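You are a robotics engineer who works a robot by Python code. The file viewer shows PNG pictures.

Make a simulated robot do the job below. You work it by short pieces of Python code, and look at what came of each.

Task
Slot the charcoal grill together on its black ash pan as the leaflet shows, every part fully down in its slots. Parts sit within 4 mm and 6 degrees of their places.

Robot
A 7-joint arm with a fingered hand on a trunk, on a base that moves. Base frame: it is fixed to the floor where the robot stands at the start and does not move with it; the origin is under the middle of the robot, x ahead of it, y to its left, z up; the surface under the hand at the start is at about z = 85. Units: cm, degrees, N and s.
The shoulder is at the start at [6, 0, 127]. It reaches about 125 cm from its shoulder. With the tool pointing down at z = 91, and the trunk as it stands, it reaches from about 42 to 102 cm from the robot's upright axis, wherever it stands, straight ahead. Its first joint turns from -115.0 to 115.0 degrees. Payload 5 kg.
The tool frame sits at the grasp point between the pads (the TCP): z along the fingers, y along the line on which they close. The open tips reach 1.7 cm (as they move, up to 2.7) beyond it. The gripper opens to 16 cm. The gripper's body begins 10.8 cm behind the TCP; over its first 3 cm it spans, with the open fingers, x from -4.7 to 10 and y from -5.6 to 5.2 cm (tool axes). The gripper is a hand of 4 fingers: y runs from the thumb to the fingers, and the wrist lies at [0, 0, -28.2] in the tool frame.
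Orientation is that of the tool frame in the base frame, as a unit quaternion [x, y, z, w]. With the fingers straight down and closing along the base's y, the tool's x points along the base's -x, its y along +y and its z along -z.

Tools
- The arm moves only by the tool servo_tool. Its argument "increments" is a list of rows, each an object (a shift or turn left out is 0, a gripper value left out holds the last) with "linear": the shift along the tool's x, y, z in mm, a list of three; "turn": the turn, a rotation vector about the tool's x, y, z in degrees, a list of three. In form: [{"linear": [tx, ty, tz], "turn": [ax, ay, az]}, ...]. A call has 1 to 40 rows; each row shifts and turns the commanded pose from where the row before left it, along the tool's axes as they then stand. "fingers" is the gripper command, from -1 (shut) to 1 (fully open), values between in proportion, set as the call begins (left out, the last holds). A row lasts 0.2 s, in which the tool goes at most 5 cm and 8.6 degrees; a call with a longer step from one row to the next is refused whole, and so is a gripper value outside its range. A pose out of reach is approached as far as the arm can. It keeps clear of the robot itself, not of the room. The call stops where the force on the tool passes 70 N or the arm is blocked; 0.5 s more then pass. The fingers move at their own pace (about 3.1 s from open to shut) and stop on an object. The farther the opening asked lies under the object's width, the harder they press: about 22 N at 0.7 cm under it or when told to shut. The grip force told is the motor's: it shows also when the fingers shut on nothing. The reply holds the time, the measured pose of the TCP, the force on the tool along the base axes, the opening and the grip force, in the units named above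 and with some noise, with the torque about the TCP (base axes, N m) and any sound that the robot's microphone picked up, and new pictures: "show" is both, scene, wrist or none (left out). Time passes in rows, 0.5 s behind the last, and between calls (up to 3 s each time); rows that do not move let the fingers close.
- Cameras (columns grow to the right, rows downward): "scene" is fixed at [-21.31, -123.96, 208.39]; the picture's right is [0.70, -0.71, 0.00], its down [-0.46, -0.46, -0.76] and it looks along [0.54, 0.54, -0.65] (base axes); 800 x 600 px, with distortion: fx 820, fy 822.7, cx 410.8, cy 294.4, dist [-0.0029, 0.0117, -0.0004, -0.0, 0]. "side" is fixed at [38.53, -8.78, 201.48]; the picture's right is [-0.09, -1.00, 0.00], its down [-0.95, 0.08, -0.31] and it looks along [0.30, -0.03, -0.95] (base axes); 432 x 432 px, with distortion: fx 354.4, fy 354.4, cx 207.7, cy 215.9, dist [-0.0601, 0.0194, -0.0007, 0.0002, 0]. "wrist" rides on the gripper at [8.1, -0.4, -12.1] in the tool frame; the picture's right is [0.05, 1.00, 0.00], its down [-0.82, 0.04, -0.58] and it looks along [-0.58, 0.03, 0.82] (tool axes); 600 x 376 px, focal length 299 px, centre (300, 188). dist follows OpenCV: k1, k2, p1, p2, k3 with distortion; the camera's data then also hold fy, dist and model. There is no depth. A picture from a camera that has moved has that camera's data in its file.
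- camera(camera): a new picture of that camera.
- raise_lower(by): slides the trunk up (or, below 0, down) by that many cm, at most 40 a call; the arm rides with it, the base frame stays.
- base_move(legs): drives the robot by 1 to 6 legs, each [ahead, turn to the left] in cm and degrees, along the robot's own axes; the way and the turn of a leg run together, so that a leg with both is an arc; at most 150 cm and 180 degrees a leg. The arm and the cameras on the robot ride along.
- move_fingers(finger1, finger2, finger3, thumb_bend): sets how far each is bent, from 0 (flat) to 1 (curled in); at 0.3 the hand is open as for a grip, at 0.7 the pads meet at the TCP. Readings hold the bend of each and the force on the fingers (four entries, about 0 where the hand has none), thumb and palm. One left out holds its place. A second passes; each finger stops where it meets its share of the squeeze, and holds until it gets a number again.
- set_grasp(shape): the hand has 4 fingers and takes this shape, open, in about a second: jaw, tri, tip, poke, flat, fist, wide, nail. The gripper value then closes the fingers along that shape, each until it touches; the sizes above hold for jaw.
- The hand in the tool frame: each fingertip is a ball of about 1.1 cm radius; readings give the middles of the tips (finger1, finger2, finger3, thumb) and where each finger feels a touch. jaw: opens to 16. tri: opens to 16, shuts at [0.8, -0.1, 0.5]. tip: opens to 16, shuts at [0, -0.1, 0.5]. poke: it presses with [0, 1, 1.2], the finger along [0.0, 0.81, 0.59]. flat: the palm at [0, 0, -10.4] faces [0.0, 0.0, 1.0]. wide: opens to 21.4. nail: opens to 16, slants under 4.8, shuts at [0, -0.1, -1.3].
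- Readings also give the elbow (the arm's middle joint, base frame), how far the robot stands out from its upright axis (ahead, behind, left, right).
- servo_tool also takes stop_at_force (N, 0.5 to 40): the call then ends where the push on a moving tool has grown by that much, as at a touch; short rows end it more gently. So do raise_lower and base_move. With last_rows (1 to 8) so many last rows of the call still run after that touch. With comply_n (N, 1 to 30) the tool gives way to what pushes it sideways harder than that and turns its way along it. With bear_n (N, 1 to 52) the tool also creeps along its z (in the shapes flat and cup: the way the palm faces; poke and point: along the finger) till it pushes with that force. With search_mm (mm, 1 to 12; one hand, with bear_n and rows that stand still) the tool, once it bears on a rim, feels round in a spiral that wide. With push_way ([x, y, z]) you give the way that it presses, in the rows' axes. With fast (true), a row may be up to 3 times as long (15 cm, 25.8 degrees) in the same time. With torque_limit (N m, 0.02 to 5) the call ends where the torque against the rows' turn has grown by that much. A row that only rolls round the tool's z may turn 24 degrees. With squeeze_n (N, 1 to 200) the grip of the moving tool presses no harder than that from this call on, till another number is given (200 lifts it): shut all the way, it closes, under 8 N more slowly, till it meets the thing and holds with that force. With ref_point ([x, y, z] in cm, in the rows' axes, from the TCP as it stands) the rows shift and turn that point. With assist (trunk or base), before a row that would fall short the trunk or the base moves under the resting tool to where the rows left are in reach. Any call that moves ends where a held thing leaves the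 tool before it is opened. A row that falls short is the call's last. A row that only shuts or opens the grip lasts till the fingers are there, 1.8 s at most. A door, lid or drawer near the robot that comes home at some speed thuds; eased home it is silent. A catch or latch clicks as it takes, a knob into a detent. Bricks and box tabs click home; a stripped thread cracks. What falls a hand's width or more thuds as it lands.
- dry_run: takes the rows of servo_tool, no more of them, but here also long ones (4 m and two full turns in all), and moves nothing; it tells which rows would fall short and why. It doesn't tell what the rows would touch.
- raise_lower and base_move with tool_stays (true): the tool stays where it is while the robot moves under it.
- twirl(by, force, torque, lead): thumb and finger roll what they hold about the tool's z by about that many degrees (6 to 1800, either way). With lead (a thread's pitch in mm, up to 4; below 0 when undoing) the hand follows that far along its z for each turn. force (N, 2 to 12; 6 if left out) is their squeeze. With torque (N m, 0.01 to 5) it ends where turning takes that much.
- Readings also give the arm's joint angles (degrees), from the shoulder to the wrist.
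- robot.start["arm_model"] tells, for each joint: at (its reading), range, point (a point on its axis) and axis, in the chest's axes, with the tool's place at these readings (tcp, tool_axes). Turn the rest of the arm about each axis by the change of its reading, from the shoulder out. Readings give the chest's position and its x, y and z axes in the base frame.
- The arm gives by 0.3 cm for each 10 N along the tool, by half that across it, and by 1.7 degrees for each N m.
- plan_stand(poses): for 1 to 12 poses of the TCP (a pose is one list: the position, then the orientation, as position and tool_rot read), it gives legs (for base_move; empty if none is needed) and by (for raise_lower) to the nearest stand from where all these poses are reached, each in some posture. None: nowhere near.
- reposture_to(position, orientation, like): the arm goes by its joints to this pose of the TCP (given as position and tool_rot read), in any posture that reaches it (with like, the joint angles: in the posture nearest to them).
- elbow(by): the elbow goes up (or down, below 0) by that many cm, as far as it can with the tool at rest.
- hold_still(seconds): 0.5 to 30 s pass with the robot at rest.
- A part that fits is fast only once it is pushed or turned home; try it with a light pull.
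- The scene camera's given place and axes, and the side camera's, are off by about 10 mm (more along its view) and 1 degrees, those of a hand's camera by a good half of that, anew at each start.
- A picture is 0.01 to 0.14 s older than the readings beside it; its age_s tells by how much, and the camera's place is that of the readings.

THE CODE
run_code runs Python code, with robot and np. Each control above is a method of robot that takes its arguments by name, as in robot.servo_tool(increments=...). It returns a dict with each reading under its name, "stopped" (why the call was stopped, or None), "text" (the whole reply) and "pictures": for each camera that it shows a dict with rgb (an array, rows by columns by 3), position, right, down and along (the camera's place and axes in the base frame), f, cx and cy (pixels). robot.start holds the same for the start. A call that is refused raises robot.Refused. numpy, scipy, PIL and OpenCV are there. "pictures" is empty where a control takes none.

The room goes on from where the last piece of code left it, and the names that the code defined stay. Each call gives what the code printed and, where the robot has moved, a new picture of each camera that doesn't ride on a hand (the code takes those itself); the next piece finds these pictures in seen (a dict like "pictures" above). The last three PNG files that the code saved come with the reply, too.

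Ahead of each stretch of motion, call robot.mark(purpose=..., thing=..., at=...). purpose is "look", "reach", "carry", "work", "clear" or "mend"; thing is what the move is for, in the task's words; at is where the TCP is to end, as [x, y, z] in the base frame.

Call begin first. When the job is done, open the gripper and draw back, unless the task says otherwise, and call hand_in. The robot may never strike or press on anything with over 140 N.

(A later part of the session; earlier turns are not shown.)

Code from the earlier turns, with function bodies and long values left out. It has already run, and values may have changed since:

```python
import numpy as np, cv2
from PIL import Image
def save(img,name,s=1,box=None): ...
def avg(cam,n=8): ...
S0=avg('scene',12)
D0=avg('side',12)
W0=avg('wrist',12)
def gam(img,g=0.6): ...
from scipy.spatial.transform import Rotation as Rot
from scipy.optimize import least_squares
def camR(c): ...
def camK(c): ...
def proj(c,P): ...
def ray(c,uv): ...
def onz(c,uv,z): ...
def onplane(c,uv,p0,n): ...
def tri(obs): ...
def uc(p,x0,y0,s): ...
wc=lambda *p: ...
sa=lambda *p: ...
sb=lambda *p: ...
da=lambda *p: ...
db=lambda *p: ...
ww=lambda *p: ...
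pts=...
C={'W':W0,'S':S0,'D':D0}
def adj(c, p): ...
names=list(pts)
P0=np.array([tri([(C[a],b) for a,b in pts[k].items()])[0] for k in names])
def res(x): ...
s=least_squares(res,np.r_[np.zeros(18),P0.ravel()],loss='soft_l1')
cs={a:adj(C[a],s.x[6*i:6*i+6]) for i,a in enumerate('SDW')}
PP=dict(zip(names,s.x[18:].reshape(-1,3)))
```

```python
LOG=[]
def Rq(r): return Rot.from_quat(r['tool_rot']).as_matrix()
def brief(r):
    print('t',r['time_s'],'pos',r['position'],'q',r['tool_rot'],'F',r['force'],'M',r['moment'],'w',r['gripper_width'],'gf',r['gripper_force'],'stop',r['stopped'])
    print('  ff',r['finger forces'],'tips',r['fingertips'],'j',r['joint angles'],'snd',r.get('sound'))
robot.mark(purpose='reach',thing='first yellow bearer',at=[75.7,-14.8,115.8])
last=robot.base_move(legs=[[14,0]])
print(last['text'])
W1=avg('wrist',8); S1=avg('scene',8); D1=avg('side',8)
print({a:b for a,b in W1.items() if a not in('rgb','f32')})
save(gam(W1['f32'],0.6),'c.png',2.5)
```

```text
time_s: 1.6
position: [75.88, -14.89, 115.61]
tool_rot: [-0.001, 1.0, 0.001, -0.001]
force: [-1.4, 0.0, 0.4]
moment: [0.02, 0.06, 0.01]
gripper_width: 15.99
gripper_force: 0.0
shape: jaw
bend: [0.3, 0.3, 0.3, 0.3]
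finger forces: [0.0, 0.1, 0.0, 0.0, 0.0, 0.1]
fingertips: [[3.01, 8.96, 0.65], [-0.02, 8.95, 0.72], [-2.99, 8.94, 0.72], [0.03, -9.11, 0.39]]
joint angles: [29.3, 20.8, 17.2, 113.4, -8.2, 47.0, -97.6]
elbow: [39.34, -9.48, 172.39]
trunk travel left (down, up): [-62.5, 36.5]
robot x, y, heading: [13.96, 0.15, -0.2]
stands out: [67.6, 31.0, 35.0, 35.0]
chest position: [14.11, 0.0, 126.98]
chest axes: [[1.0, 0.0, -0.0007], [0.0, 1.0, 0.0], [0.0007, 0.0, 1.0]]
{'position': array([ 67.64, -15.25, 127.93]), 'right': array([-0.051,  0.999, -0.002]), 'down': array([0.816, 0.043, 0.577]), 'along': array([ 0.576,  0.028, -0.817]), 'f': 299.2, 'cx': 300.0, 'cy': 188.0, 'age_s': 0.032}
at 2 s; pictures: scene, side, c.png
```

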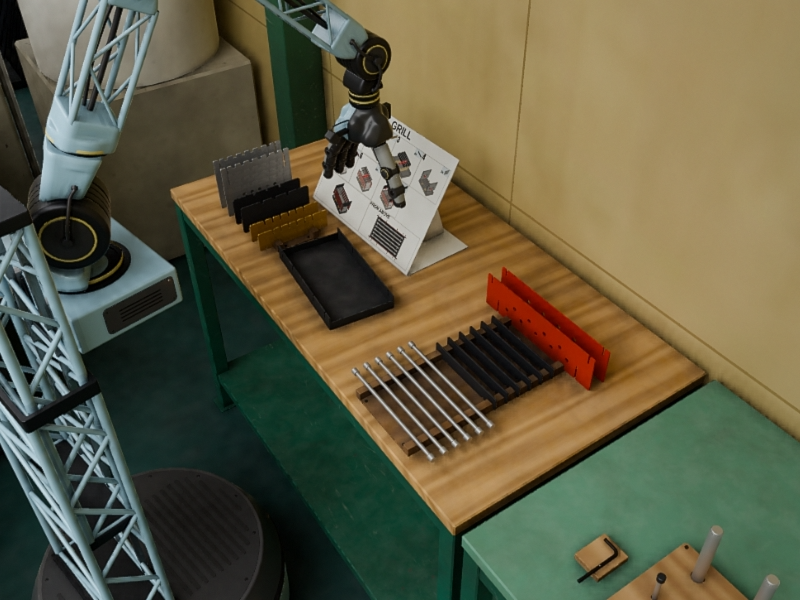

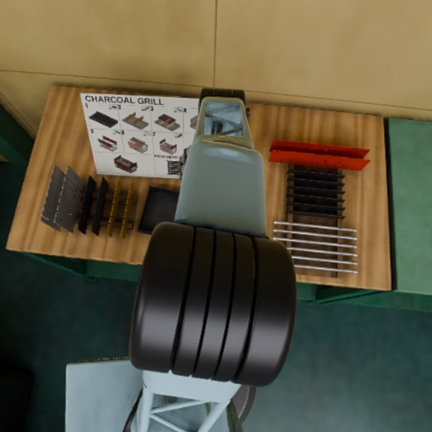

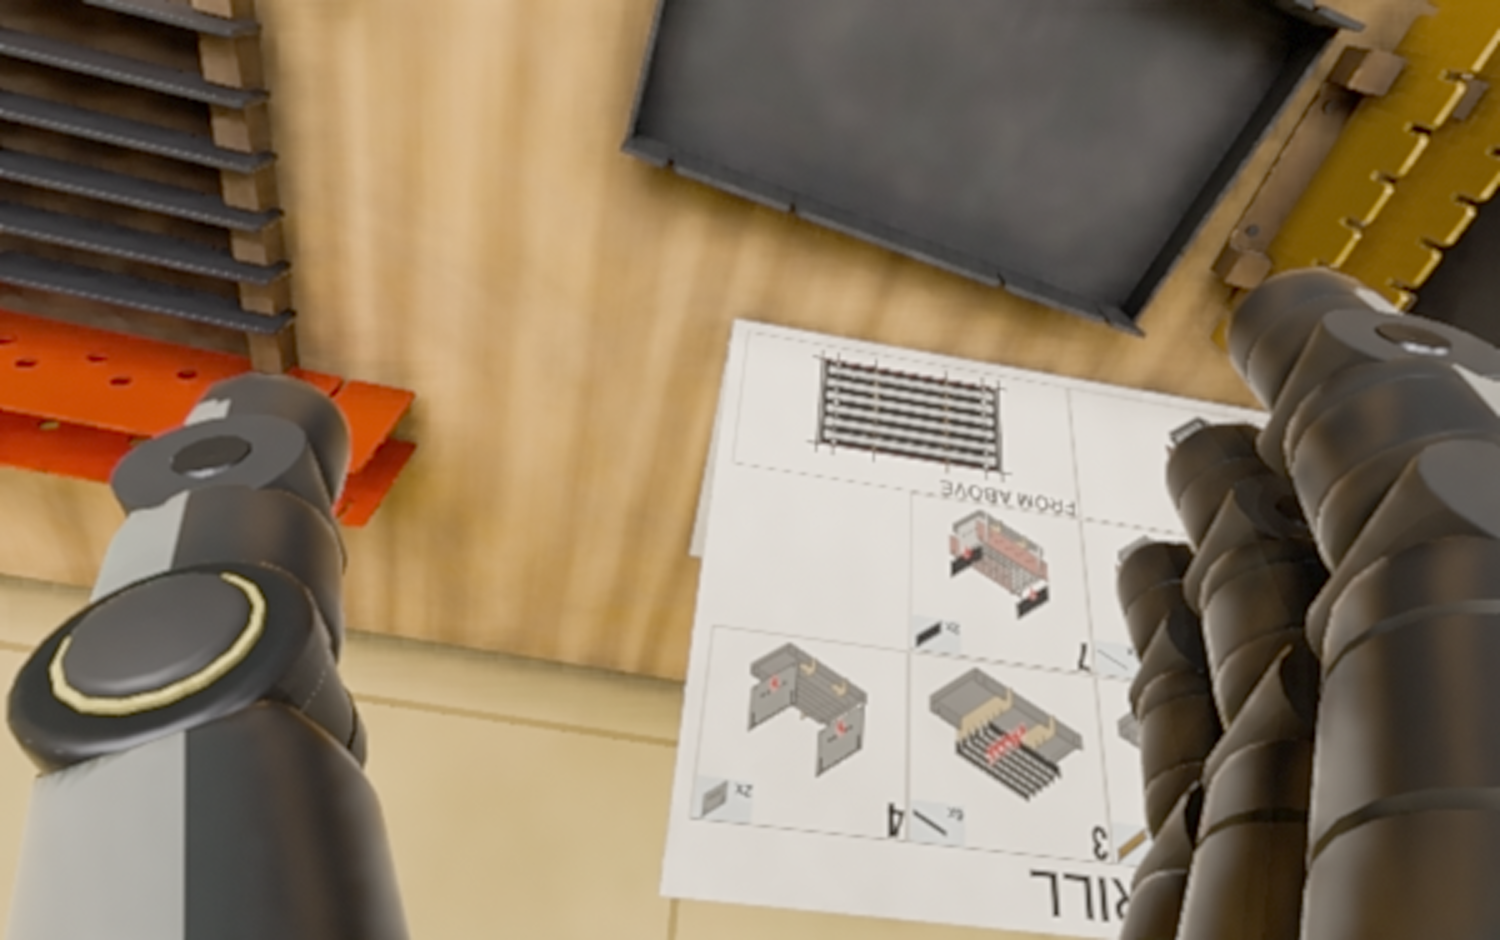

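```python
from scipy.spatial.transform import Slerp
def Rz(a): return Rot.from_euler('z',a,degrees=True).as_matrix()
RD=np.diag([-1.,1,-1])
def Ryaw(a): return Rz(a)@RD
R0=np.array(robot.start['arm_model']['tool_axes']).T
u_,s_,vt_=np.linalg.svd(R0); R0=u_@vt_
RCT=camR(W0)@R0          # tool -> camera axes
TC=np.array([8.13,-0.4,-12.15])
def tool_of(c):
    R=camR(c).T@RCT; return c['position']-R@TC,R
def pose():
    return tool_of(robot.camera(camera='wrist')['pictures']['wrist'])
def log(r):
    global last
    last=r; c=robot.camera(camera='wrist')['pictures']['wrist']
    LOG.append((r['time_s'],np.array(r['position']),Rq(r),c['position'].copy(),camR(c),np.array(r['force'])))
    return r
def rows_from(p,R,poses):
    rows=[]
    for q,Q in poses:
        rows.append({'linear':[float(a) for a in R.T@(q-p)*10],'turn':[float(a) for a in np.degrees(Rot.from_matrix(R.T@Q).as_rotvec())]}); p,R=q,Q
    return rows
def plan(p,R,wps,v=3.5,w=7.0,blend=3.0,acc=1.2):
    # wps: list of (pos,R); polyline with rounded corners, eased at both ends; v cm/row, w deg/row
    P=[np.array(p,float)]+[np.array(a,float) for a,b in wps]; RR=[R]+[b for a,b in wps]
    L=[max(np.linalg.norm(P[i+1]-P[i]),np.degrees(Rot.from_matrix(RR[i].T@RR[i+1]).magnitude())*v/w,1e-4) for i in range(len(wps))]
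    S=np.r_[0,np.cumsum(L)]; sl=Slerp(S,Rot.from_matrix(np.array(RR))); P=np.array(P)
    def at(s):
        s=min(max(s,0),S[-1]); q=np.array([np.interp(s,S,P[:,k]) for k in range(3)])
        for i in range(1,len(S)-1):
            b=min(blend,L[i-1]/2,L[i]/2)
            if abs(s-S[i])<b:
                t=(s-S[i]+b)/(2*b); a0=P[i]-(P[i]-P[i-1])/L[i-1]*b; a1=P[i]+(P[i+1]-P[i])/L[i]*b
                q=(1-t)**2*a0+2*t*(1-t)*P[i]+t*t*a1
        return q,sl([s]).as_matrix()[0]
    n=1
    while True:
        st=np.minimum(v,acc*np.minimum(np.arange(1,n+1),np.arange(n,0,-1)))
        if st.sum()>=S[-1]-1e-9: break
        n+=1
    ss=np.cumsum(st)*S[-1]/st.sum()
    return [at(s) for s in ss]
def go(wps,v=3.5,w=7.0,blend=3.0,acc=1.2,hold=0,start=None,dry=False,quiet=False,**kw):
    p,R=start if start is not None else pose()
    rows=rows_from(p,R,plan(p,R,wps,v,w,blend,acc))+[{'linear':[0,0,0]}]*hold
    if dry: return robot.dry_run(increments=rows)
    assert len(rows)<=40,len(rows)
    r=log(robot.servo_tool(increments=rows,**kw))
    q,Q=pose()
    if not quiet:
        print('rows',len(rows),'at',q,'err',q-wps[-1][0],'rot err',np.degrees(Rot.from_matrix(Q@wps[-1][1].T).as_rotvec())); brief(r)
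    return r
robot.mark(purpose='reach',thing='first yellow bearer',at=[68.9,-3.8,104])
r=go([(np.array([68.9,-3.8,104]),Ryaw(-15))])
W2=avg('wrist',8); S2=avg('scene',8)
save(gam(W2['f32'],0.6),'c.png',2.5)
```

```text
rows 7 at [ 68.956  -3.602 103.938] err [ 0.056  0.198 -0.062] rot err [0.068 0.214 0.153]
t 3.4 pos [68.89, -3.65, 103.87] q [0.129, 0.992, 0.001, -0.003] F [-0.9, -0.3, -0.8] M [0.05, 0.0, 0.0] w 15.99 gf 0.0 stop None
  ff [0.1, 0.0, 0.1, 0.1, 0.0, 0.1] tips [[3.0, 9.0, 0.64], [-0.02, 8.96, 0.58], [-2.95, 9.08, 0.59], [0.03, -9.11, 0.39]] j [15.4, 24.1, 12.6, 128.9, -10.6, 28.2, -69.5] snd None
at 3 s; pictures: scene, side, c.png
```

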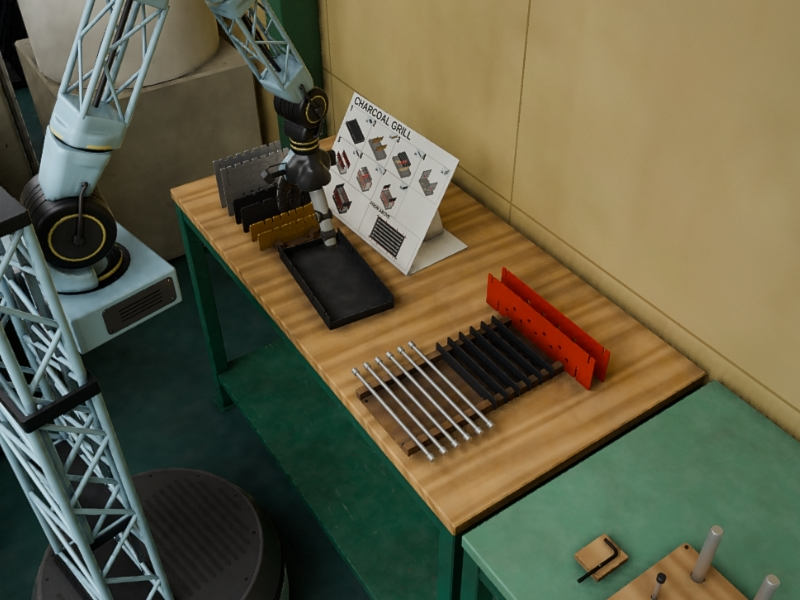

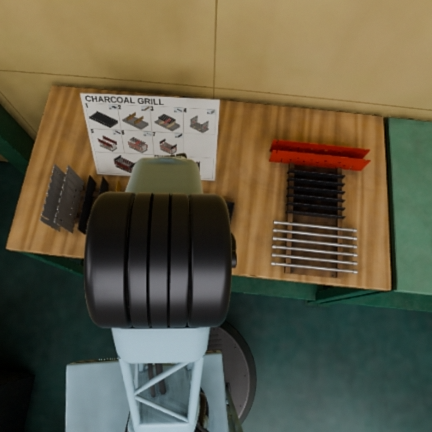

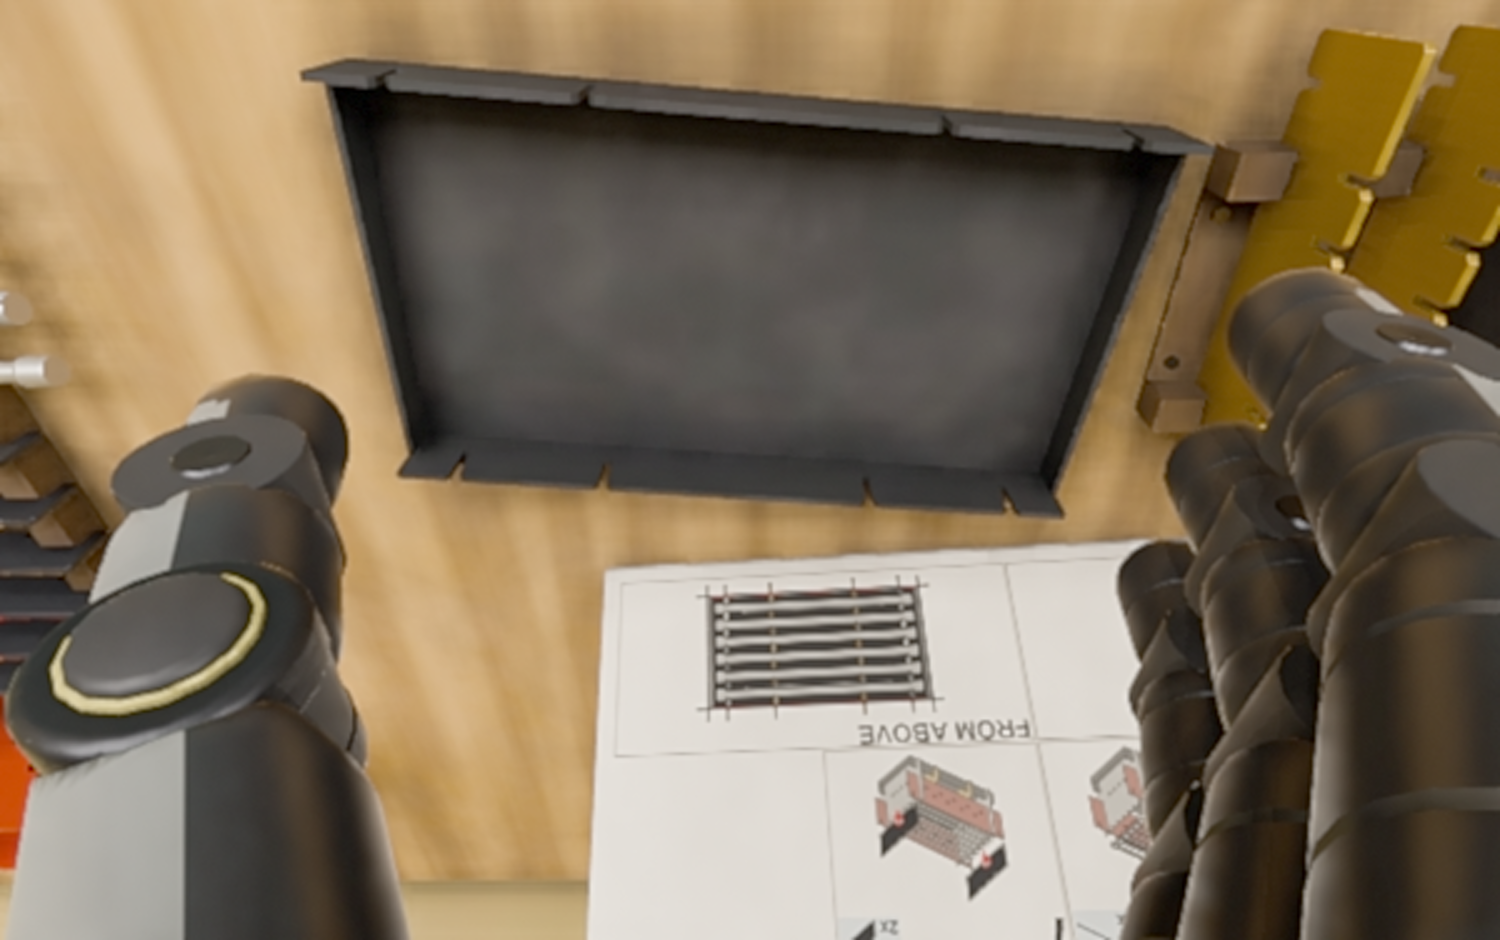

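```python
def zoom(c,box,s,g=0.55,marks=None,lines=None,grid=10):
    x0,y0,x1,y1=box; img=c['f32'] if 'f32' in c else c['rgb'].astype(np.float32)
    im=gam(np.clip(cv2.resize(img[y0:y1,x0:x1],None,fx=s,fy=s,interpolation=cv2.INTER_CUBIC),0,255),g).copy()
    T=lambda p:tuple(int(round(a*16)) for a in ((np.asarray(p)-[x0,y0]+.5)*s-.5))
    if marks is not None:
        for m in marks: cv2.circle(im,T(m),20,(0,255,0),-1,cv2.LINE_AA,4)
    if lines is not None:
        for a,b in lines: cv2.line(im,T(a),T(b),(0,255,255),1,cv2.LINE_AA,4)
    return im
def sv(im,name): Image.fromarray(im).save(name)
def stack(ims,ax=0):
    o=1-ax; m=max(i.shape[o] for i in ims)
    return np.concatenate([np.pad(i,((0,m-i.shape[0]) if o==0 else (0,4),(0,m-i.shape[1]) if o==1 else (0,4),(0,0))) for i in ims],ax)
sv(stack([zoom(W2,(110,14,250,54),10,.45),zoom(W2,(360,34,500,74),10,.45)]),'a.png')
sv(stack([zoom(W2,(150,168,290,204),10,.45),zoom(W2,(300,176,440,214),10,.45)]),'b.png')
sv(zoom(W2,(450,0,600,180),6,.6),'c.png')
```

```text
at 3 s; pictures: a.png, b.png, c.png
```

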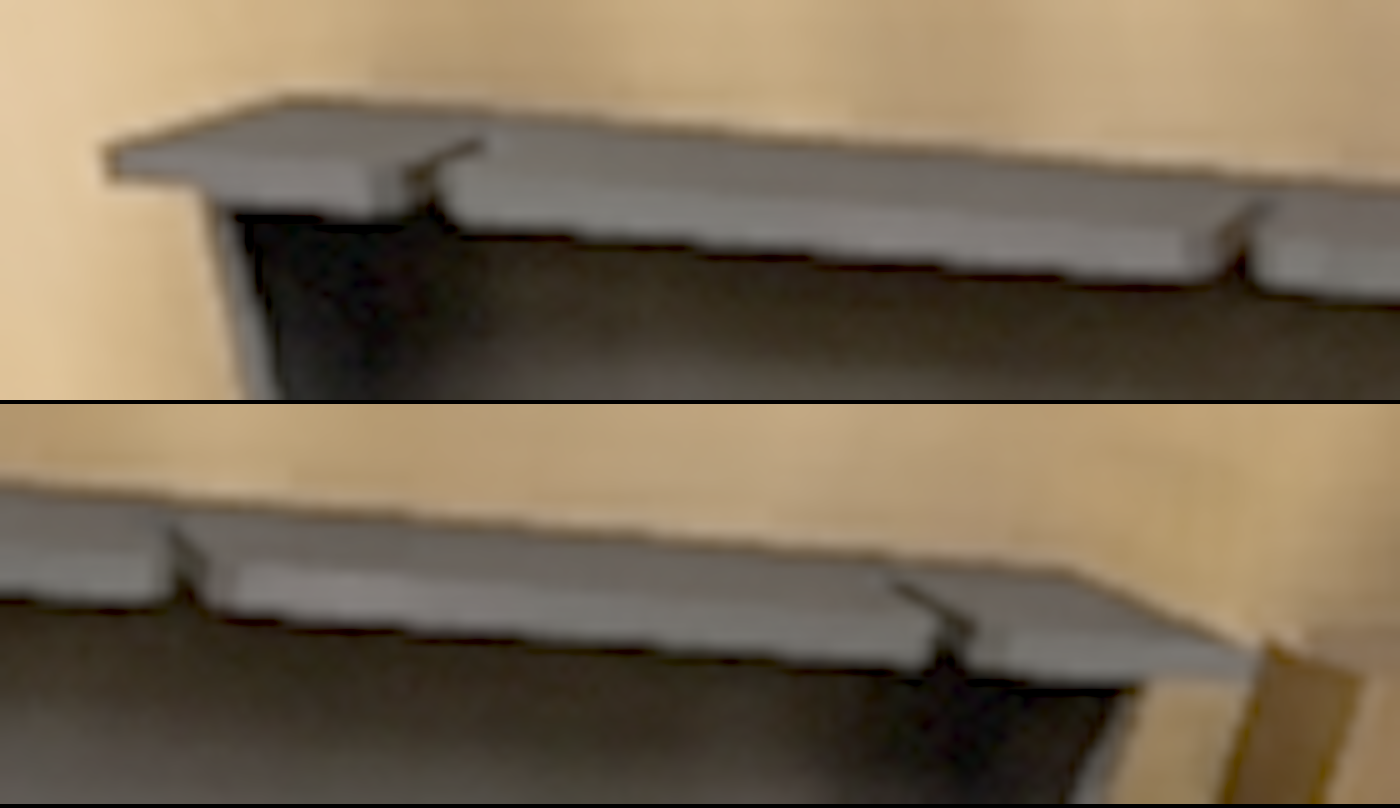

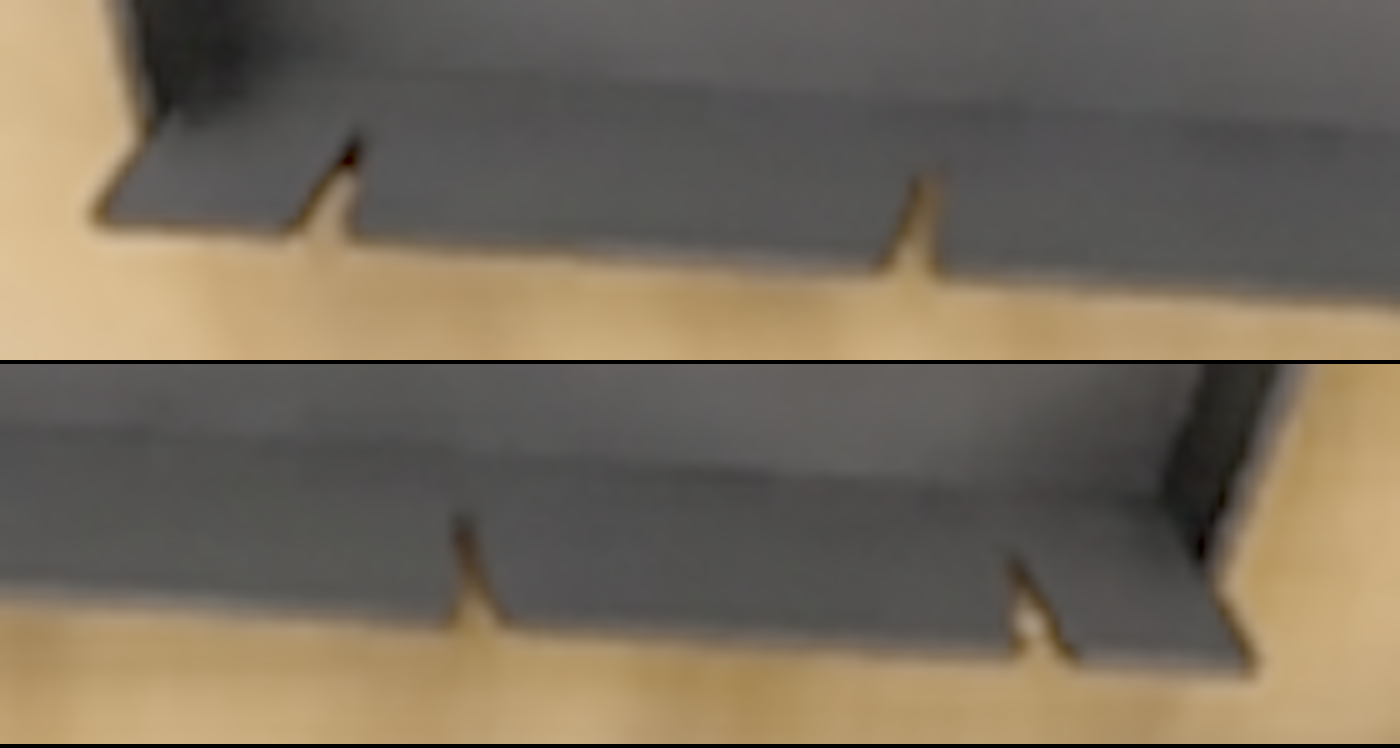

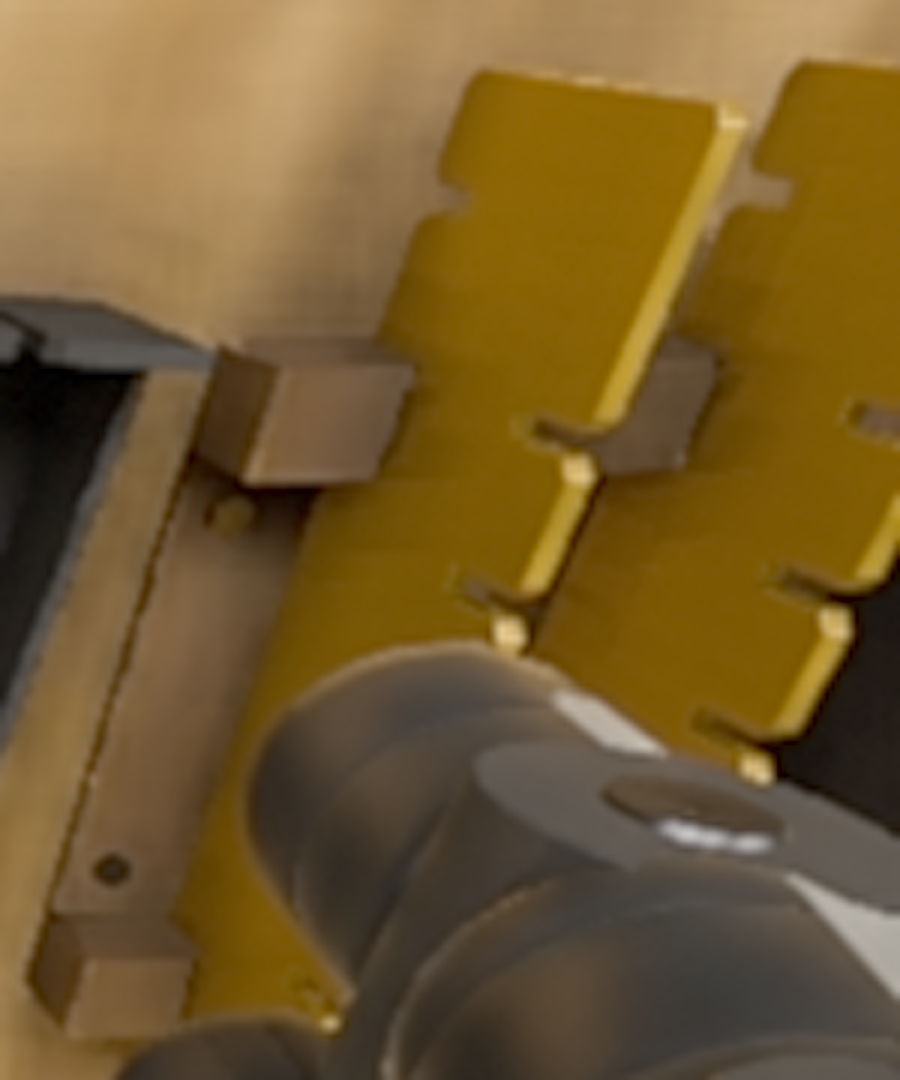

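```python
src=r'''
from scipy.ndimage import map_coordinates, gaussian_filter
def outline(L,H,top=(),bot=(),ch=0.0):
    # slots: (pos,width,depth,mouth,chamfer depth); counter-clockwise in (a,z)
    P=[(-L/2,ch),(-L/2+ch,0)] if ch else [(-L/2,0)]
    for c,w,d,m,e in sorted(bot): P+=[(c-m/2,0),(c-w/2,e),(c-w/2,d),(c+w/2,d),(c+w/2,e),(c+m/2,0)]
    P+=[(L/2-ch,0),(L/2,ch),(L/2,H-ch),(L/2-ch,H)] if ch else [(L/2,0),(L/2,H)]
    for c,w,d,m,e in sorted(top,reverse=True): P+=[(c+m/2,H),(c+w/2,H-e),(c+w/2,H-d),(c-w/2,H-d),(c-w/2,H-e),(c-m/2,H)]
    P+=[(-L/2+ch,H),(-L/2,H-ch)] if ch else [(-L/2,H)]
    return np.array(P,float)
class Body:
    def __init__(s,o,t,p,R,fit=True): s.o=o; s.t=t; s.p=np.asarray(p,float); s.R=R; s.fit=fit
    def pts(s,seg,fr,side):
        a=s.o[seg]*(1-fr[:,None])+s.o[(seg+1)%len(s.o)]*fr[:,None]
        return s.p+np.c_[a[:,0],side*s.t/2,a[:,1]]@s.R.T
def inpoly(o,q):
    x,y=q[:,0:1],q[:,1:2]; a=o[None]; b=np.roll(o,-1,0)[None]
    with np.errstate(all='ignore'):
        c=((a[...,1]>y)!=(b[...,1]>y))&(x<(b[...,0]-a[...,0])*(y-a[...,1])/(b[...,1]-a[...,1])+a[...,0])
    return c.sum(1)%2==1
def occluded(B,cam,P,eps=0.12):
    c=(cam-B.p)@B.R; Q=(P-B.p)@B.R; d=Q-c; n=np.linalg.norm(d,axis=1); hit=np.zeros(len(P),bool)
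    for y in (-B.t/2,0,B.t/2):
        with np.errstate(all='ignore'): t=(y-c[1])/d[:,1]
        ok=(t>0)&(t<1-eps/n)&~hit
        if ok.any():
            X=c+d[ok]*t[ok,None]; hit[np.where(ok)[0][inpoly(B.o,X[:,[0,2]])]]=True
    return hit
def samples(bodies,c,mask=None,step=3.0,only=None,minlen=2.5,crease=False):
    out=[]; H,W=c['rgb'].shape[:2]
    for name,B in bodies.items():
        if not B.fit or (only is not None and name not in only): continue
        cl=(c['position']-B.p)@B.R; seg=[];fr=[];sd=[]
        for i in range(len(B.o)):
            a,b=B.o[i],B.o[(i+1)%len(B.o)]; e=b-a
            if np.linalg.norm(e)<1e-3: continue
            n=np.array([e[1],-e[0]]); f2=(cl[[0,2]]-a)@n>0
            for s in(-1,1):
                f1=(cl[1]-s*B.t/2)*s>0
                if f1==f2 and not(crease and f1): continue
                X=B.pts(np.array([i,i]),np.array([0.,1]),np.array([s,s]))
                if (((X-c['position'])@c['along'])<1).any(): 
                    l=200
                else:
                    uv=proj(c,X); l=np.linalg.norm(uv[1]-uv[0])
                if l<minlen: continue
                l=min(l,900); k=max(1,int((l-2)/step)); m=min(0.5,1.5/l)
                f=m+(1-2*m)*(np.arange(k)+.5)/k; seg+=[i]*k; fr+=list(f); sd+=[s]*k
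        if not seg: continue
        seg,fr,sd=np.array(seg),np.array(fr),np.array(sd); P=B.pts(seg,fr,sd); uv=proj(c,P)
        tg=proj(c,B.pts(seg,fr+1e-3,sd))-uv; tg/=np.linalg.norm(tg,axis=1,keepdims=True)+1e-12
        ok=(uv[:,0]>4)&(uv[:,0]<W-5)&(uv[:,1]>4)&(uv[:,1]<H-5)&(((P-c['position'])@c['along'])>2)
        if mask is not None: ok[ok]&=~mask[uv[ok,1].round().astype(int),uv[ok,0].round().astype(int)]
        for n2,B2 in bodies.items():
            if ok.any() and n2!=name: ok[ok]&=~occluded(B2,c['position'],P[ok])
        if ok.any(): out.append(dict(name=name,seg=seg[ok],fr=fr[ok],sd=sd[ok],uv=uv[ok],n=np.c_[-tg[ok,1],tg[ok,0]]))
    return out
def prep(c):
    if 'pre' not in c:
        img=c['f32'] if 'f32' in c else c['rgb'].astype(np.float32)
        c['pre']=[gaussian_filter(img[...,k],0.5) for k in range(3)]
    return c['pre']
def search(c,s,rng,thr=4.0):
    im=prep(c); ts=np.arange(-rng-1,rng+1.01,0.25); n=s['n']; tg=np.c_[n[:,1],-n[:,0]]; pr=0
    for o in(-0.8,0,0.8):
        X=s['uv'][:,None]+n[:,None]*ts[None,:,None]+tg[:,None]*o
        pr=pr+np.stack([map_coordinates(ch,[X[...,1],X[...,0]],order=1,mode='nearest') for ch in im],-1)/3
    g=np.linalg.norm(pr[:,4:]-pr[:,:-4],axis=2); t=ts[2:-2]
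    g=gaussian_filter(g,(0,1.0))
    pk=np.zeros_like(g,bool); pk[:,1:-1]=(g[:,1:-1]>=g[:,:-2])&(g[:,1:-1]>g[:,2:])
    sc=np.where(pk,np.sqrt(g)*np.exp(-.5*(t/(rng*.8))**2),0); i=np.clip(sc.argmax(1),1,len(t)-2); r=np.arange(len(i))
    a,b,d=g[r,i-1],g[r,i],g[r,i+1]; off=t[i]+0.25*np.clip(.5*(a-d)/(a-2*b+d-1e-9),-1,1)
    ok=(sc.max(1)>0)&(b>thr)
    s['off']=off; s['ok']=ok; s['obs']=s['uv']+n*off[:,None]; s['w']=np.clip(b/25,0.15,1)*ok
def fit(par,free,build,views,camof,rngs=(3,2,1.5),prior={},extra=None,only=None,step=3.0,verbose=True,crease=False,fs=0.3):
    par=dict(par); par0=dict(par)
    for rng in rngs:
        S=[]; cache={}
        for vn,v in views.items():
            c=camof(par,v); B=build(par,v)
            ss=samples(B,c,v.get('mask'),step,v.get('only',only),crease=crease)
            for s in ss: search(v,s,rng*v.get('rs',1))
            S.append((vn,v,ss))
        def f(x,parts=False):
            p=dict(par); p.update(zip(free,x)); r=[]; memo={}; d={}
            for vn,v,ss in S:
                key=v.get('state',None)
                if key not in memo: memo[key]=build(p,v)
                B=memo[key]; c=camof(p,v)
                if not ss: continue
                P=np.concatenate([B[s['name']].pts(s['seg'],s['fr'],s['sd']) for s in ss])
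                e=((proj(c,P)-np.concatenate([s['obs'] for s in ss]))*np.concatenate([s['n'] for s in ss])).sum(1); w=np.concatenate([s['w'] for s in ss])
                r.append(e*w*v.get('wt',1)); d[vn]=(int((w>0).sum()),round(float(np.median(np.abs(e[w>0]))),2) if (w>0).any() else None)
            if parts: return d
            n=sum(len(a) for a in r)
            pr=[(p[k]-(m if m is not None else par0[k]))/sg*fs for k,(m,sg) in prior.items() if k in free]
            r.append(np.array(pr))
            if extra: r.append(np.asarray(extra(p))*fs)
            f.n=n
            return np.concatenate(r)
        x=np.array([par[k] for k in free],float)
        for it in range(3):
            r0=f(x); J=np.stack([(f(x+1e-3*np.eye(len(x))[i])-r0)/1e-3 for i in range(len(x))],1)
            dx=np.zeros(len(x))
            for k in range(6):
                e=r0+J@dx; w=1/(1+(e/(fs*max(1,rng/1.5)))**2); w[f.n:]=1
                A=J.T@(J*w[:,None])+1e-4*np.eye(len(x)); dx=-np.linalg.solve(A,J.T@(w*r0))
            x=x+dx
            if np.abs(dx).max()<0.02: break
        par.update(zip(free,map(float,x)))
    sig=dict(zip(free,np.sqrt(np.diag(np.linalg.inv(A)))*fs))
    if verbose: print(f(x,True))
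    return par,sig,S
def wire(bodies,c,mask=None,only=None):
    ss=samples(bodies,c,mask,1.5,only,minlen=0.8)
    return np.concatenate([s['uv'] for s in ss]) if ss else np.zeros((0,2))
def over(v,c,bodies,box,s,g=.55,only=None):
    im=zoom(v,box,s,g)
    for m in wire(bodies,c,v.get('mask'),only):
        cv2.circle(im,tuple(int(round(a*16)) for a in ((m-box[:2]+.5)*s-.5)),14,(0,255,255),-1,cv2.LINE_AA,4)
    return im
def pmask(shape,polys,sc=1):
    m=np.zeros(shape[:2],np.uint8)
    for p in polys: cv2.fillPoly(m,[np.round(np.array(p)/sc).astype(np.int32)],1)
    return m>0
'''
open('lib.py','w').write(src); exec(src)
MOPEN=pmask((376,600),[[(0,940),(0,680),(40,600),(90,540),(100,450),(200,365),(300,360),(365,420),(365,640),(385,740),(425,940)],
 [(1105,940),(1115,700),(1100,560),(1150,520),(1150,440),(1220,400),(1210,300),(1290,250),(1380,270),(1500,330),(1500,940)]],2.5)
def Rx(a): return Rot.from_euler('x',a,degrees=True).as_matrix()
def Ry(a): return Rot.from_euler('y',a,degrees=True).as_matrix()
par=dict(zt=85.8,px=72.7,py=-4.9,pa=-16.1,Lp=29.0,Up=7.85,Hp=3.3,He=2.6,s1=5.9,s2=12.45,dp=1.5,t=0.3,sw=0.36,sm=0.76,se=0.45,
 Ly=18.8,Hy=5.3,ny=2.1,dyt=1.0,dyb=0.8,Lh=18.8,Hh=7.6,Lg=19,Hg=14.5,Lr=33.2,Hr=8.4,Lb=19.9,Hb=2.7,zl=86.3,zr=86.4,
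 y1x=76.55,y1y=14.95,y1a=-12,y2x=77.4,y2y=19.25,y2a=-12,h1x=78.3,h1y=23.6,h1a=-12,h2x=79.2,h2y=27.9,h2a=-12,g1x=79.9,g1y=32.5,g1a=-12,g2x=80.8,g2y=36.9,g2a=-12,
 r1x=89.05,r1y=-51.8,r1a=79.5,r2x=93.1,r2y=-52.55,r2a=79.5)
for i in range(6):
    q=np.array([70.46,-48.2])+(np.array([85.29,-50.98])-[70.46,-48.2])*i/5; par.update({f'b{i+1}x':q[0],f'b{i+1}y':q[1],f'b{i+1}a':79.5})
LEFT=['y1','y2','h1','h2','g1','g2']; BARS=[f'b{i}' for i in range(1,7)]; RIGHT=['r1','r2']+BARS
for k in LEFT+RIGHT: par[k+'l']=0.
for a,i in zip('SDW',range(3)):
    for j in range(6): par[f'{a}{j}']=float(s.x[6*i+j])
def camof(p,v): return adj(v,np.array([p[v['cam']+str(j)] for j in range(6)]))
def shape(p,k):
    sl=lambda c,d:(c,p['sw'],d,p['sm'],p['se'])
    if k=='y': return outline(p['Ly'],p['Hy'],[sl((i-2.5)*p['ny'],p['dyt']) for i in range(6)],[sl(s*p['Up'],p['dyb']) for s in(-1,1)],0.15)
    return outline(p['L'+k],p['H'+k])
def panbodies(p):
    R=Rz(p['pa']); c=np.array([p['px'],p['py'],p['zt']]); B={}
    o=outline(p['Lp'],p['Hp'],[(x,p['sw'],p['dp'],p['sm'],p['se']) for x in(-p['s2'],-p['s1'],p['s1'],p['s2'])])
    for n,s in(('pn',-1),('pf',1)): B[n]=Body(o,p['t'],c+R@[s*p['Up'],0,0],R@Rz(90))
    for n,s in(('pr',-1),('pl',1)): B[n]=Body(outline(2*p['Up']-p['t'],p['He']),p['t'],c+R@[0,s*(p['Lp']-p['t'])/2,0],R)
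    B['pb']=Body(outline(p['Lp'],2*p['Up']),0.2,c+R@[p['Up'],0,0.15],R@np.array([[0,0,-1],[1,0,0],[0,-1,0.]]),fit=False)
    return B
def build(p,v=None):
    B=panbodies(p); sh={k:shape(p,k) for k in 'yhgrb'}
    for k in LEFT+RIGHT:
        B[k]=Body(sh[k[0]],p['t'],[p[k+'x'],p[k+'y'],p['zl'] if k in LEFT else p['zr']],Rz(p[k+'a'])@Rx(p[k+'l']))
    return B
for v in(W0,W1,W2): v['cam']='W'; v['mask']=MOPEN
S1['cam']='S'; D0['cam']='D'; D1['cam']='D'
D0['mask']=pmask((432,432),[[(178,190),(200,150),(262,150),(275,300),(178,300)]])
views=dict(W0=W0,W1=W1,W2=W2,S1=S1,D0=D0)
B=build(par)
sv(over(W2,camof(par,W2),B,(100,0,600,230),3),'a.png')
sv(over(S1,camof(par,S1),B,(200,130,410,340),5),'b.png')
sv(over(W1,camof(par,W1),B,(0,0,600,230),2.5),'c.png')
```

```text
at 3 s; pictures: a.png, b.png, c.png
```

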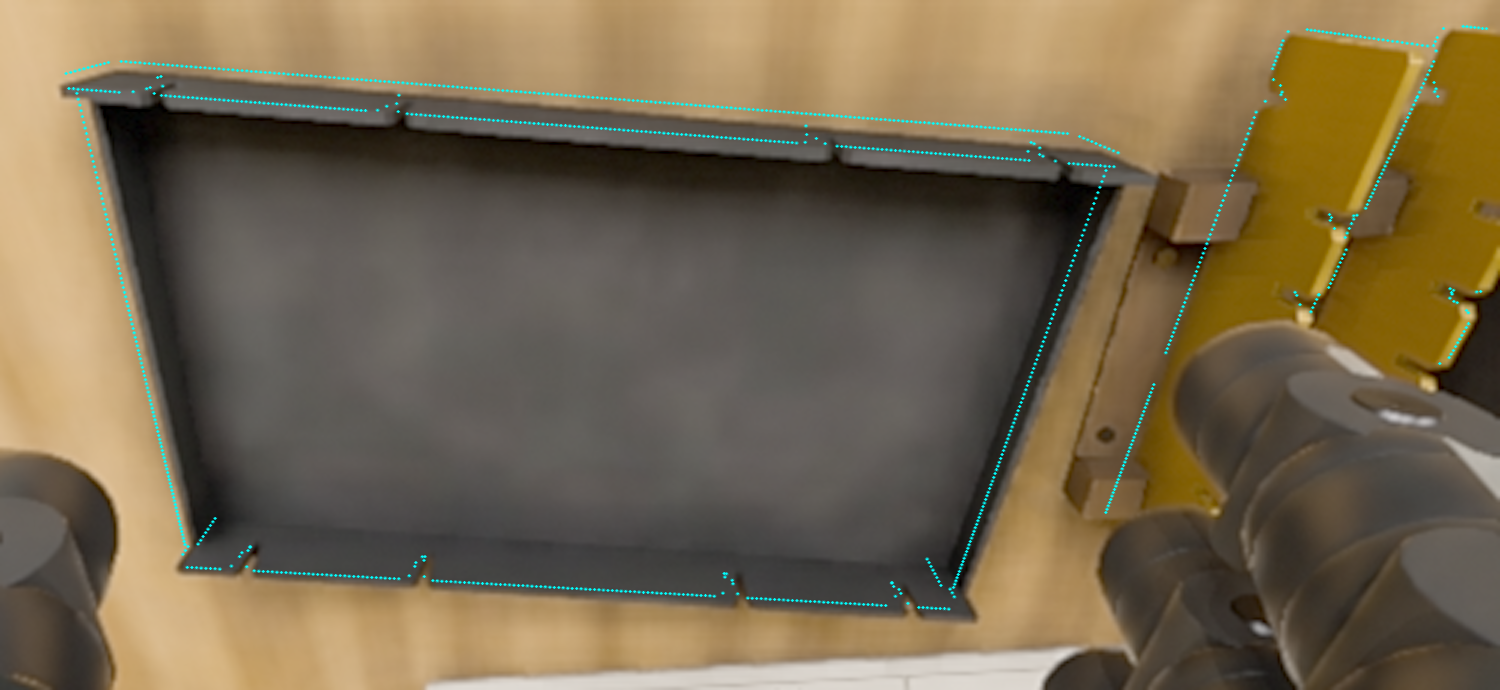

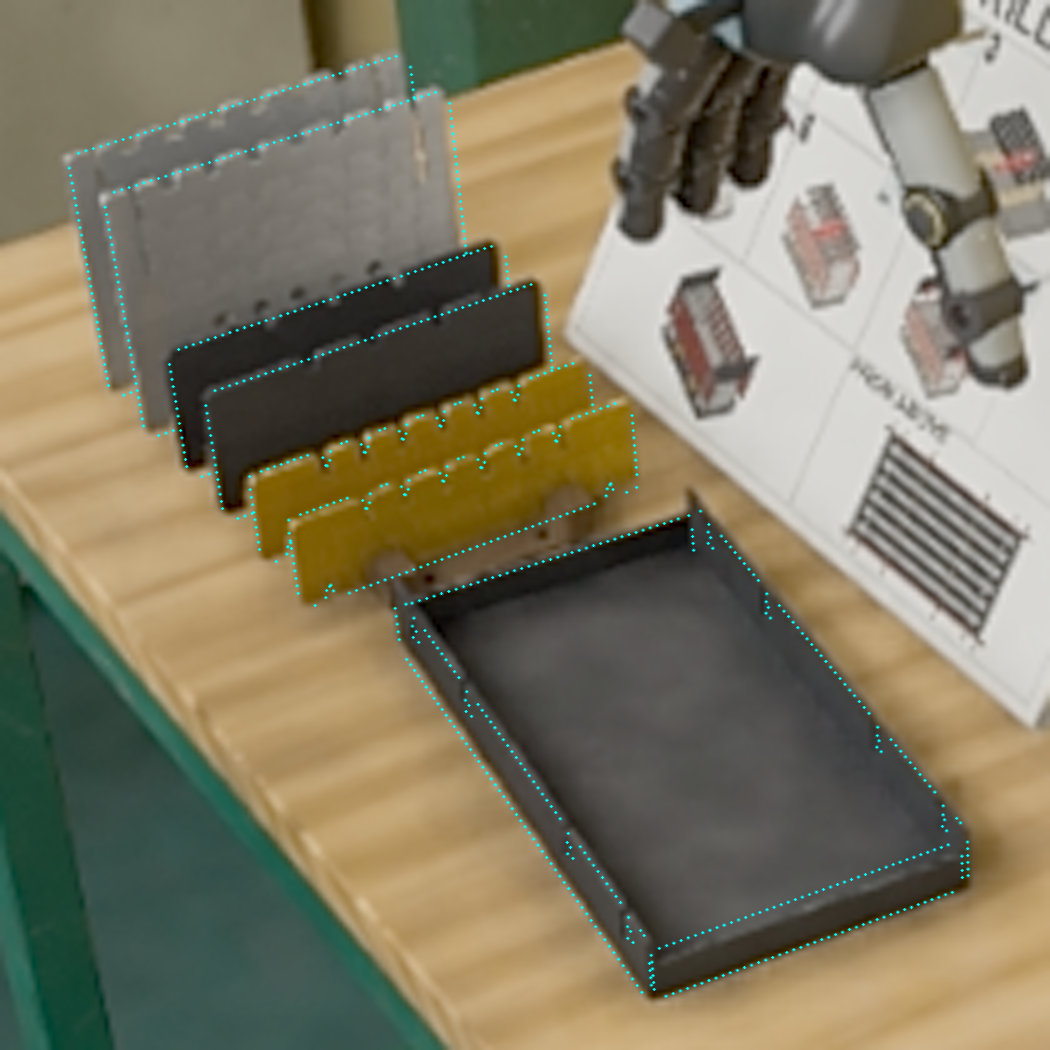

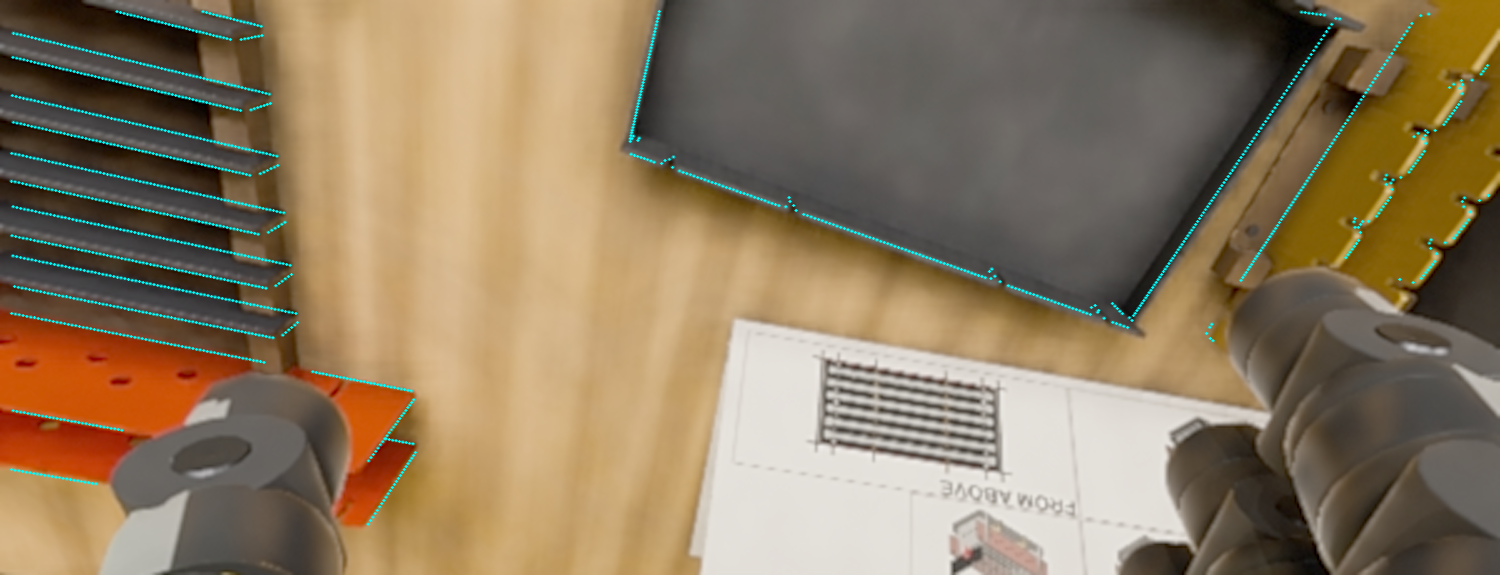

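```python
def panpt(p,n):
    R=Rz(p['pa']); c=np.array([p['px'],p['py'],p['zt']]); U=p['Up']; t=p['t']/2; L=p['Lp']/2; H=p['Hp']
    sv_=[-p['s2'],-p['s1'],p['s1'],p['s2']]
    d={'nrt':(-U,-L,H),'nlt':(-U,L,H),'nrb':(-U-t,-L,0),'nlb':(-U-t,L,0),'frt':(U+t,-L,H),'flt':(U+t,L,H),'frb':(U+t,-L,0)}
    for i in range(4): d[f'sn{i+1}']=(-U,sv_[i],H); d[f'sf{i+1}']=(U+t,sv_[i],H)
    return c+R@np.array(d[n])
a1=lambda *p:uc(p,110,14,10); a2=lambda x,y:uc((x,y-404),360,34,10); b1=lambda *p:uc(p,150,168,10); b2=lambda x,y:uc((x,y-364),300,176,10)
w25=lambda *p:uc(p,0,0,2.5); s5=lambda *p:uc(p,200,130,5)
PO=[(W2,'nrt',a1(105,163)),(W2,'nrb',a1(285,97)),(W2,'sn1',a1(412,195)),(W2,'sn2',a1(1225,263)),(W2,'sn3',a2(195,590)),(W2,'sn4',a2(965,648)),(W2,'nlb',a2(1070,572)),(W2,'nlt',a2(1272,665)),
(W2,'frt',b1(92,225)),(W2,'sf1',b1(318,237)),(W2,'sf2',b1(908,278)),(W2,'sf3',b2(478,627)),(W2,'sf4',b2(1045,661)),(W2,'flt',b2(1258,675)),
(W0,'nrb',wc(236,88)),(W0,'nlb',wc(1192,445)),(W0,'frt',wc(68,657)),(W0,'flt',wc(940,911)),(W0,'sn1',wc(320,156)),(W0,'sn2',wc(566,246)),(W0,'sn3',wc(977,398)),(W0,'sn4',wc(1184,474)),
(W0,'sf1',wc(146,678)),(W0,'sf2',wc(352,740)),(W0,'sf3',wc(702,842)),(W0,'sf4',wc(880,894)),
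(W1,'frt',w25(621,150)),(W1,'flt',w25(1144,336)),(W1,'nlt',w25(1364,27)),
(S1,'nrb',sa(812,1228)),(S1,'frb',sa(1192,1092)),(S1,'frt',sa(1190,1028)),(S1,'nlt',s5(389,578)),(S1,'flt',s5(692,486)),(S1,'nlb',sa(510,790)),
(D0,'nlt',da(755,568)),(D0,'flt',da(838,252))]
VV={'S':S1,'D':D0,'W':W0}
fn=[k for k in pts if k[0] in 'yhgrb' or k.startswith('scr')]
FO=[(VV[a],k,uv) for k in fn for a,uv in pts[k].items()]
FO+=[(W2,'scr1',uc((232,515),450,0,6)),(W2,'scr2',uc((112,870),450,0,6)),(W1,'scr1',w25(1330,105)),(W1,'scr2',w25(1251,231)),(W2,'y1n',uc((735,108),450,0,6)),
 (W1,'r2tl',w25(364,526)),(W1,'r1bl',w25(415,393))]
CP=[a+str(j) for a in 'SDW' for j in range(6)]
CPR={**{f'{a}{j}':(0,[.7,.7,1.2,.7,.7,.7][j]) for a in 'SD' for j in range(6)},**{f'W{j}':(0,.35) for j in range(6)}}
fr=CP+['zt','px','py','pa','Lp','Up','Hp','s1','s2']
def res(x):
    p=dict(par); p.update(zip(fr,x)); Q=dict(zip(fn,x[len(fr):].reshape(-1,3))); r=[]
    cams={id(v):camof(p,v) for v in(W0,W1,W2,S1,D0)}
    for v,n,uv in PO: r+=list((proj(cams[id(v)],panpt(p,n))[0]-uv)/.4)
    for v,n,uv in FO: r+=list((proj(cams[id(v)],Q[n])[0]-uv)/.6)
    return np.r_[r,[p[k]/CPR[k][1] for k in CP]]
s=least_squares(res,np.r_[[par[k] for k in fr],np.array([PP[k] for k in fn]).ravel()],loss='soft_l1')
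par.update(zip(fr,s.x)); PP=dict(zip(fn,s.x[len(fr):].reshape(-1,3)))
print(s.cost,{k:round(float(par[k]),2) for k in fr})
print(np.round(s.fun[:2*len(PO)]*.4,1))
for k in fn: print(k,PP[k],end='; ')
```

```text
43.48627402006039 {'S0': -0.02, 'S1': -0.89, 'S2': 0.87, 'S3': 0.22, 'S4': 0.18, 'S5': -0.21, 'D0': 0.27, 'D1': -0.14, 'D2': -0.58, 'D3': -0.68, 'D4': 0.18, 'D5': -0.35, 'W0': -0.32, 'W1': 0.32, 'W2': 0.72, 'W3': -0.23, 'W4': -0.56, 'W5': 0.15, 'zt': 85.71, 'px': 73.62, 'py': -5.21, 'pa': -16.53, 'Lp': 29.78, 'Up': 7.76, 'Hp': 3.41, 's1': 5.99, 's2': 12.48}
[-0.3  0.8  0.4 -0.1 -0.2  0.1  0.1 -0.1 -0.2 -0.5  0.  -0.1  0.1 -0.3 -2.4  0.5  0.1  0.1 -0.3  0.3 -0.  -0.2  0.2 -0.   0.4  0.1 -0.  -0.  -0.3
 -0.4  1.7  0.4  0.3 -0.1 -0.2  0.1  0.3 -0.1 -0.  -0.1  0.4 -0.1 -0.1 -0.2  0.3  0.3 -0.2 -0.2 -0.4 -0.1 -0.9 -0.2  0.2 -0.   0.2  0.1 -0.4  0.5
 -0.1 -0.   0.   0.1  0.2 -0.7  1.1 -0.3 -0.6  0.1 -0.2  0.  -0.5 -1.8 -0.4  0.1]
y1n [68.216 16.357 90.615]; y1f [86.666 12.685 90.843]; y2n [69.122 20.919 90.766]; y2f [87.515 17.028 90.992]; h1n [70.027 25.119 93.368]; h1f [88.593 21.655 93.069]; h2n [71.    29.767 92.924]; g1n [71.589 34.615 99.763]; g2n [72.574 38.981 99.713]; r1tl [ 92.742 -35.988  94.816]; r2tl [ 96.659 -36.722  94.744]; r1tr [ 86.552 -68.536  95.   ]; r2tr [ 90.634 -69.309  94.767]; r1br [ 86.719 -68.622  86.41 ]; r1bl [ 92.63  -36.016  86.47 ]; rod6l [ 69.433 -34.878  87.971]; rod5l [ 66.694 -34.391  87.894]; rod4l [ 63.948 -33.872  87.888]; rod3l [ 61.229 -33.292  87.871]; rod2l [ 58.477 -32.775  87.935]; rod1l [ 55.741 -32.202  87.783]; rod6r [ 64.258 -61.219  88.169]; rod1r [ 50.508 -58.6    88.282]; b1l [ 72.929 -38.925  88.89 ]; b1r [ 69.255 -58.436  89.262]; b6l [ 87.74  -41.727  88.929]; b6r [ 84.064 -61.212  89.099]; scr1 [73.933 13.527 86.004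]; scr2 [80.342 12.373 85.91 ];
at 3 s; pictures: none, as the robot has not moved
```

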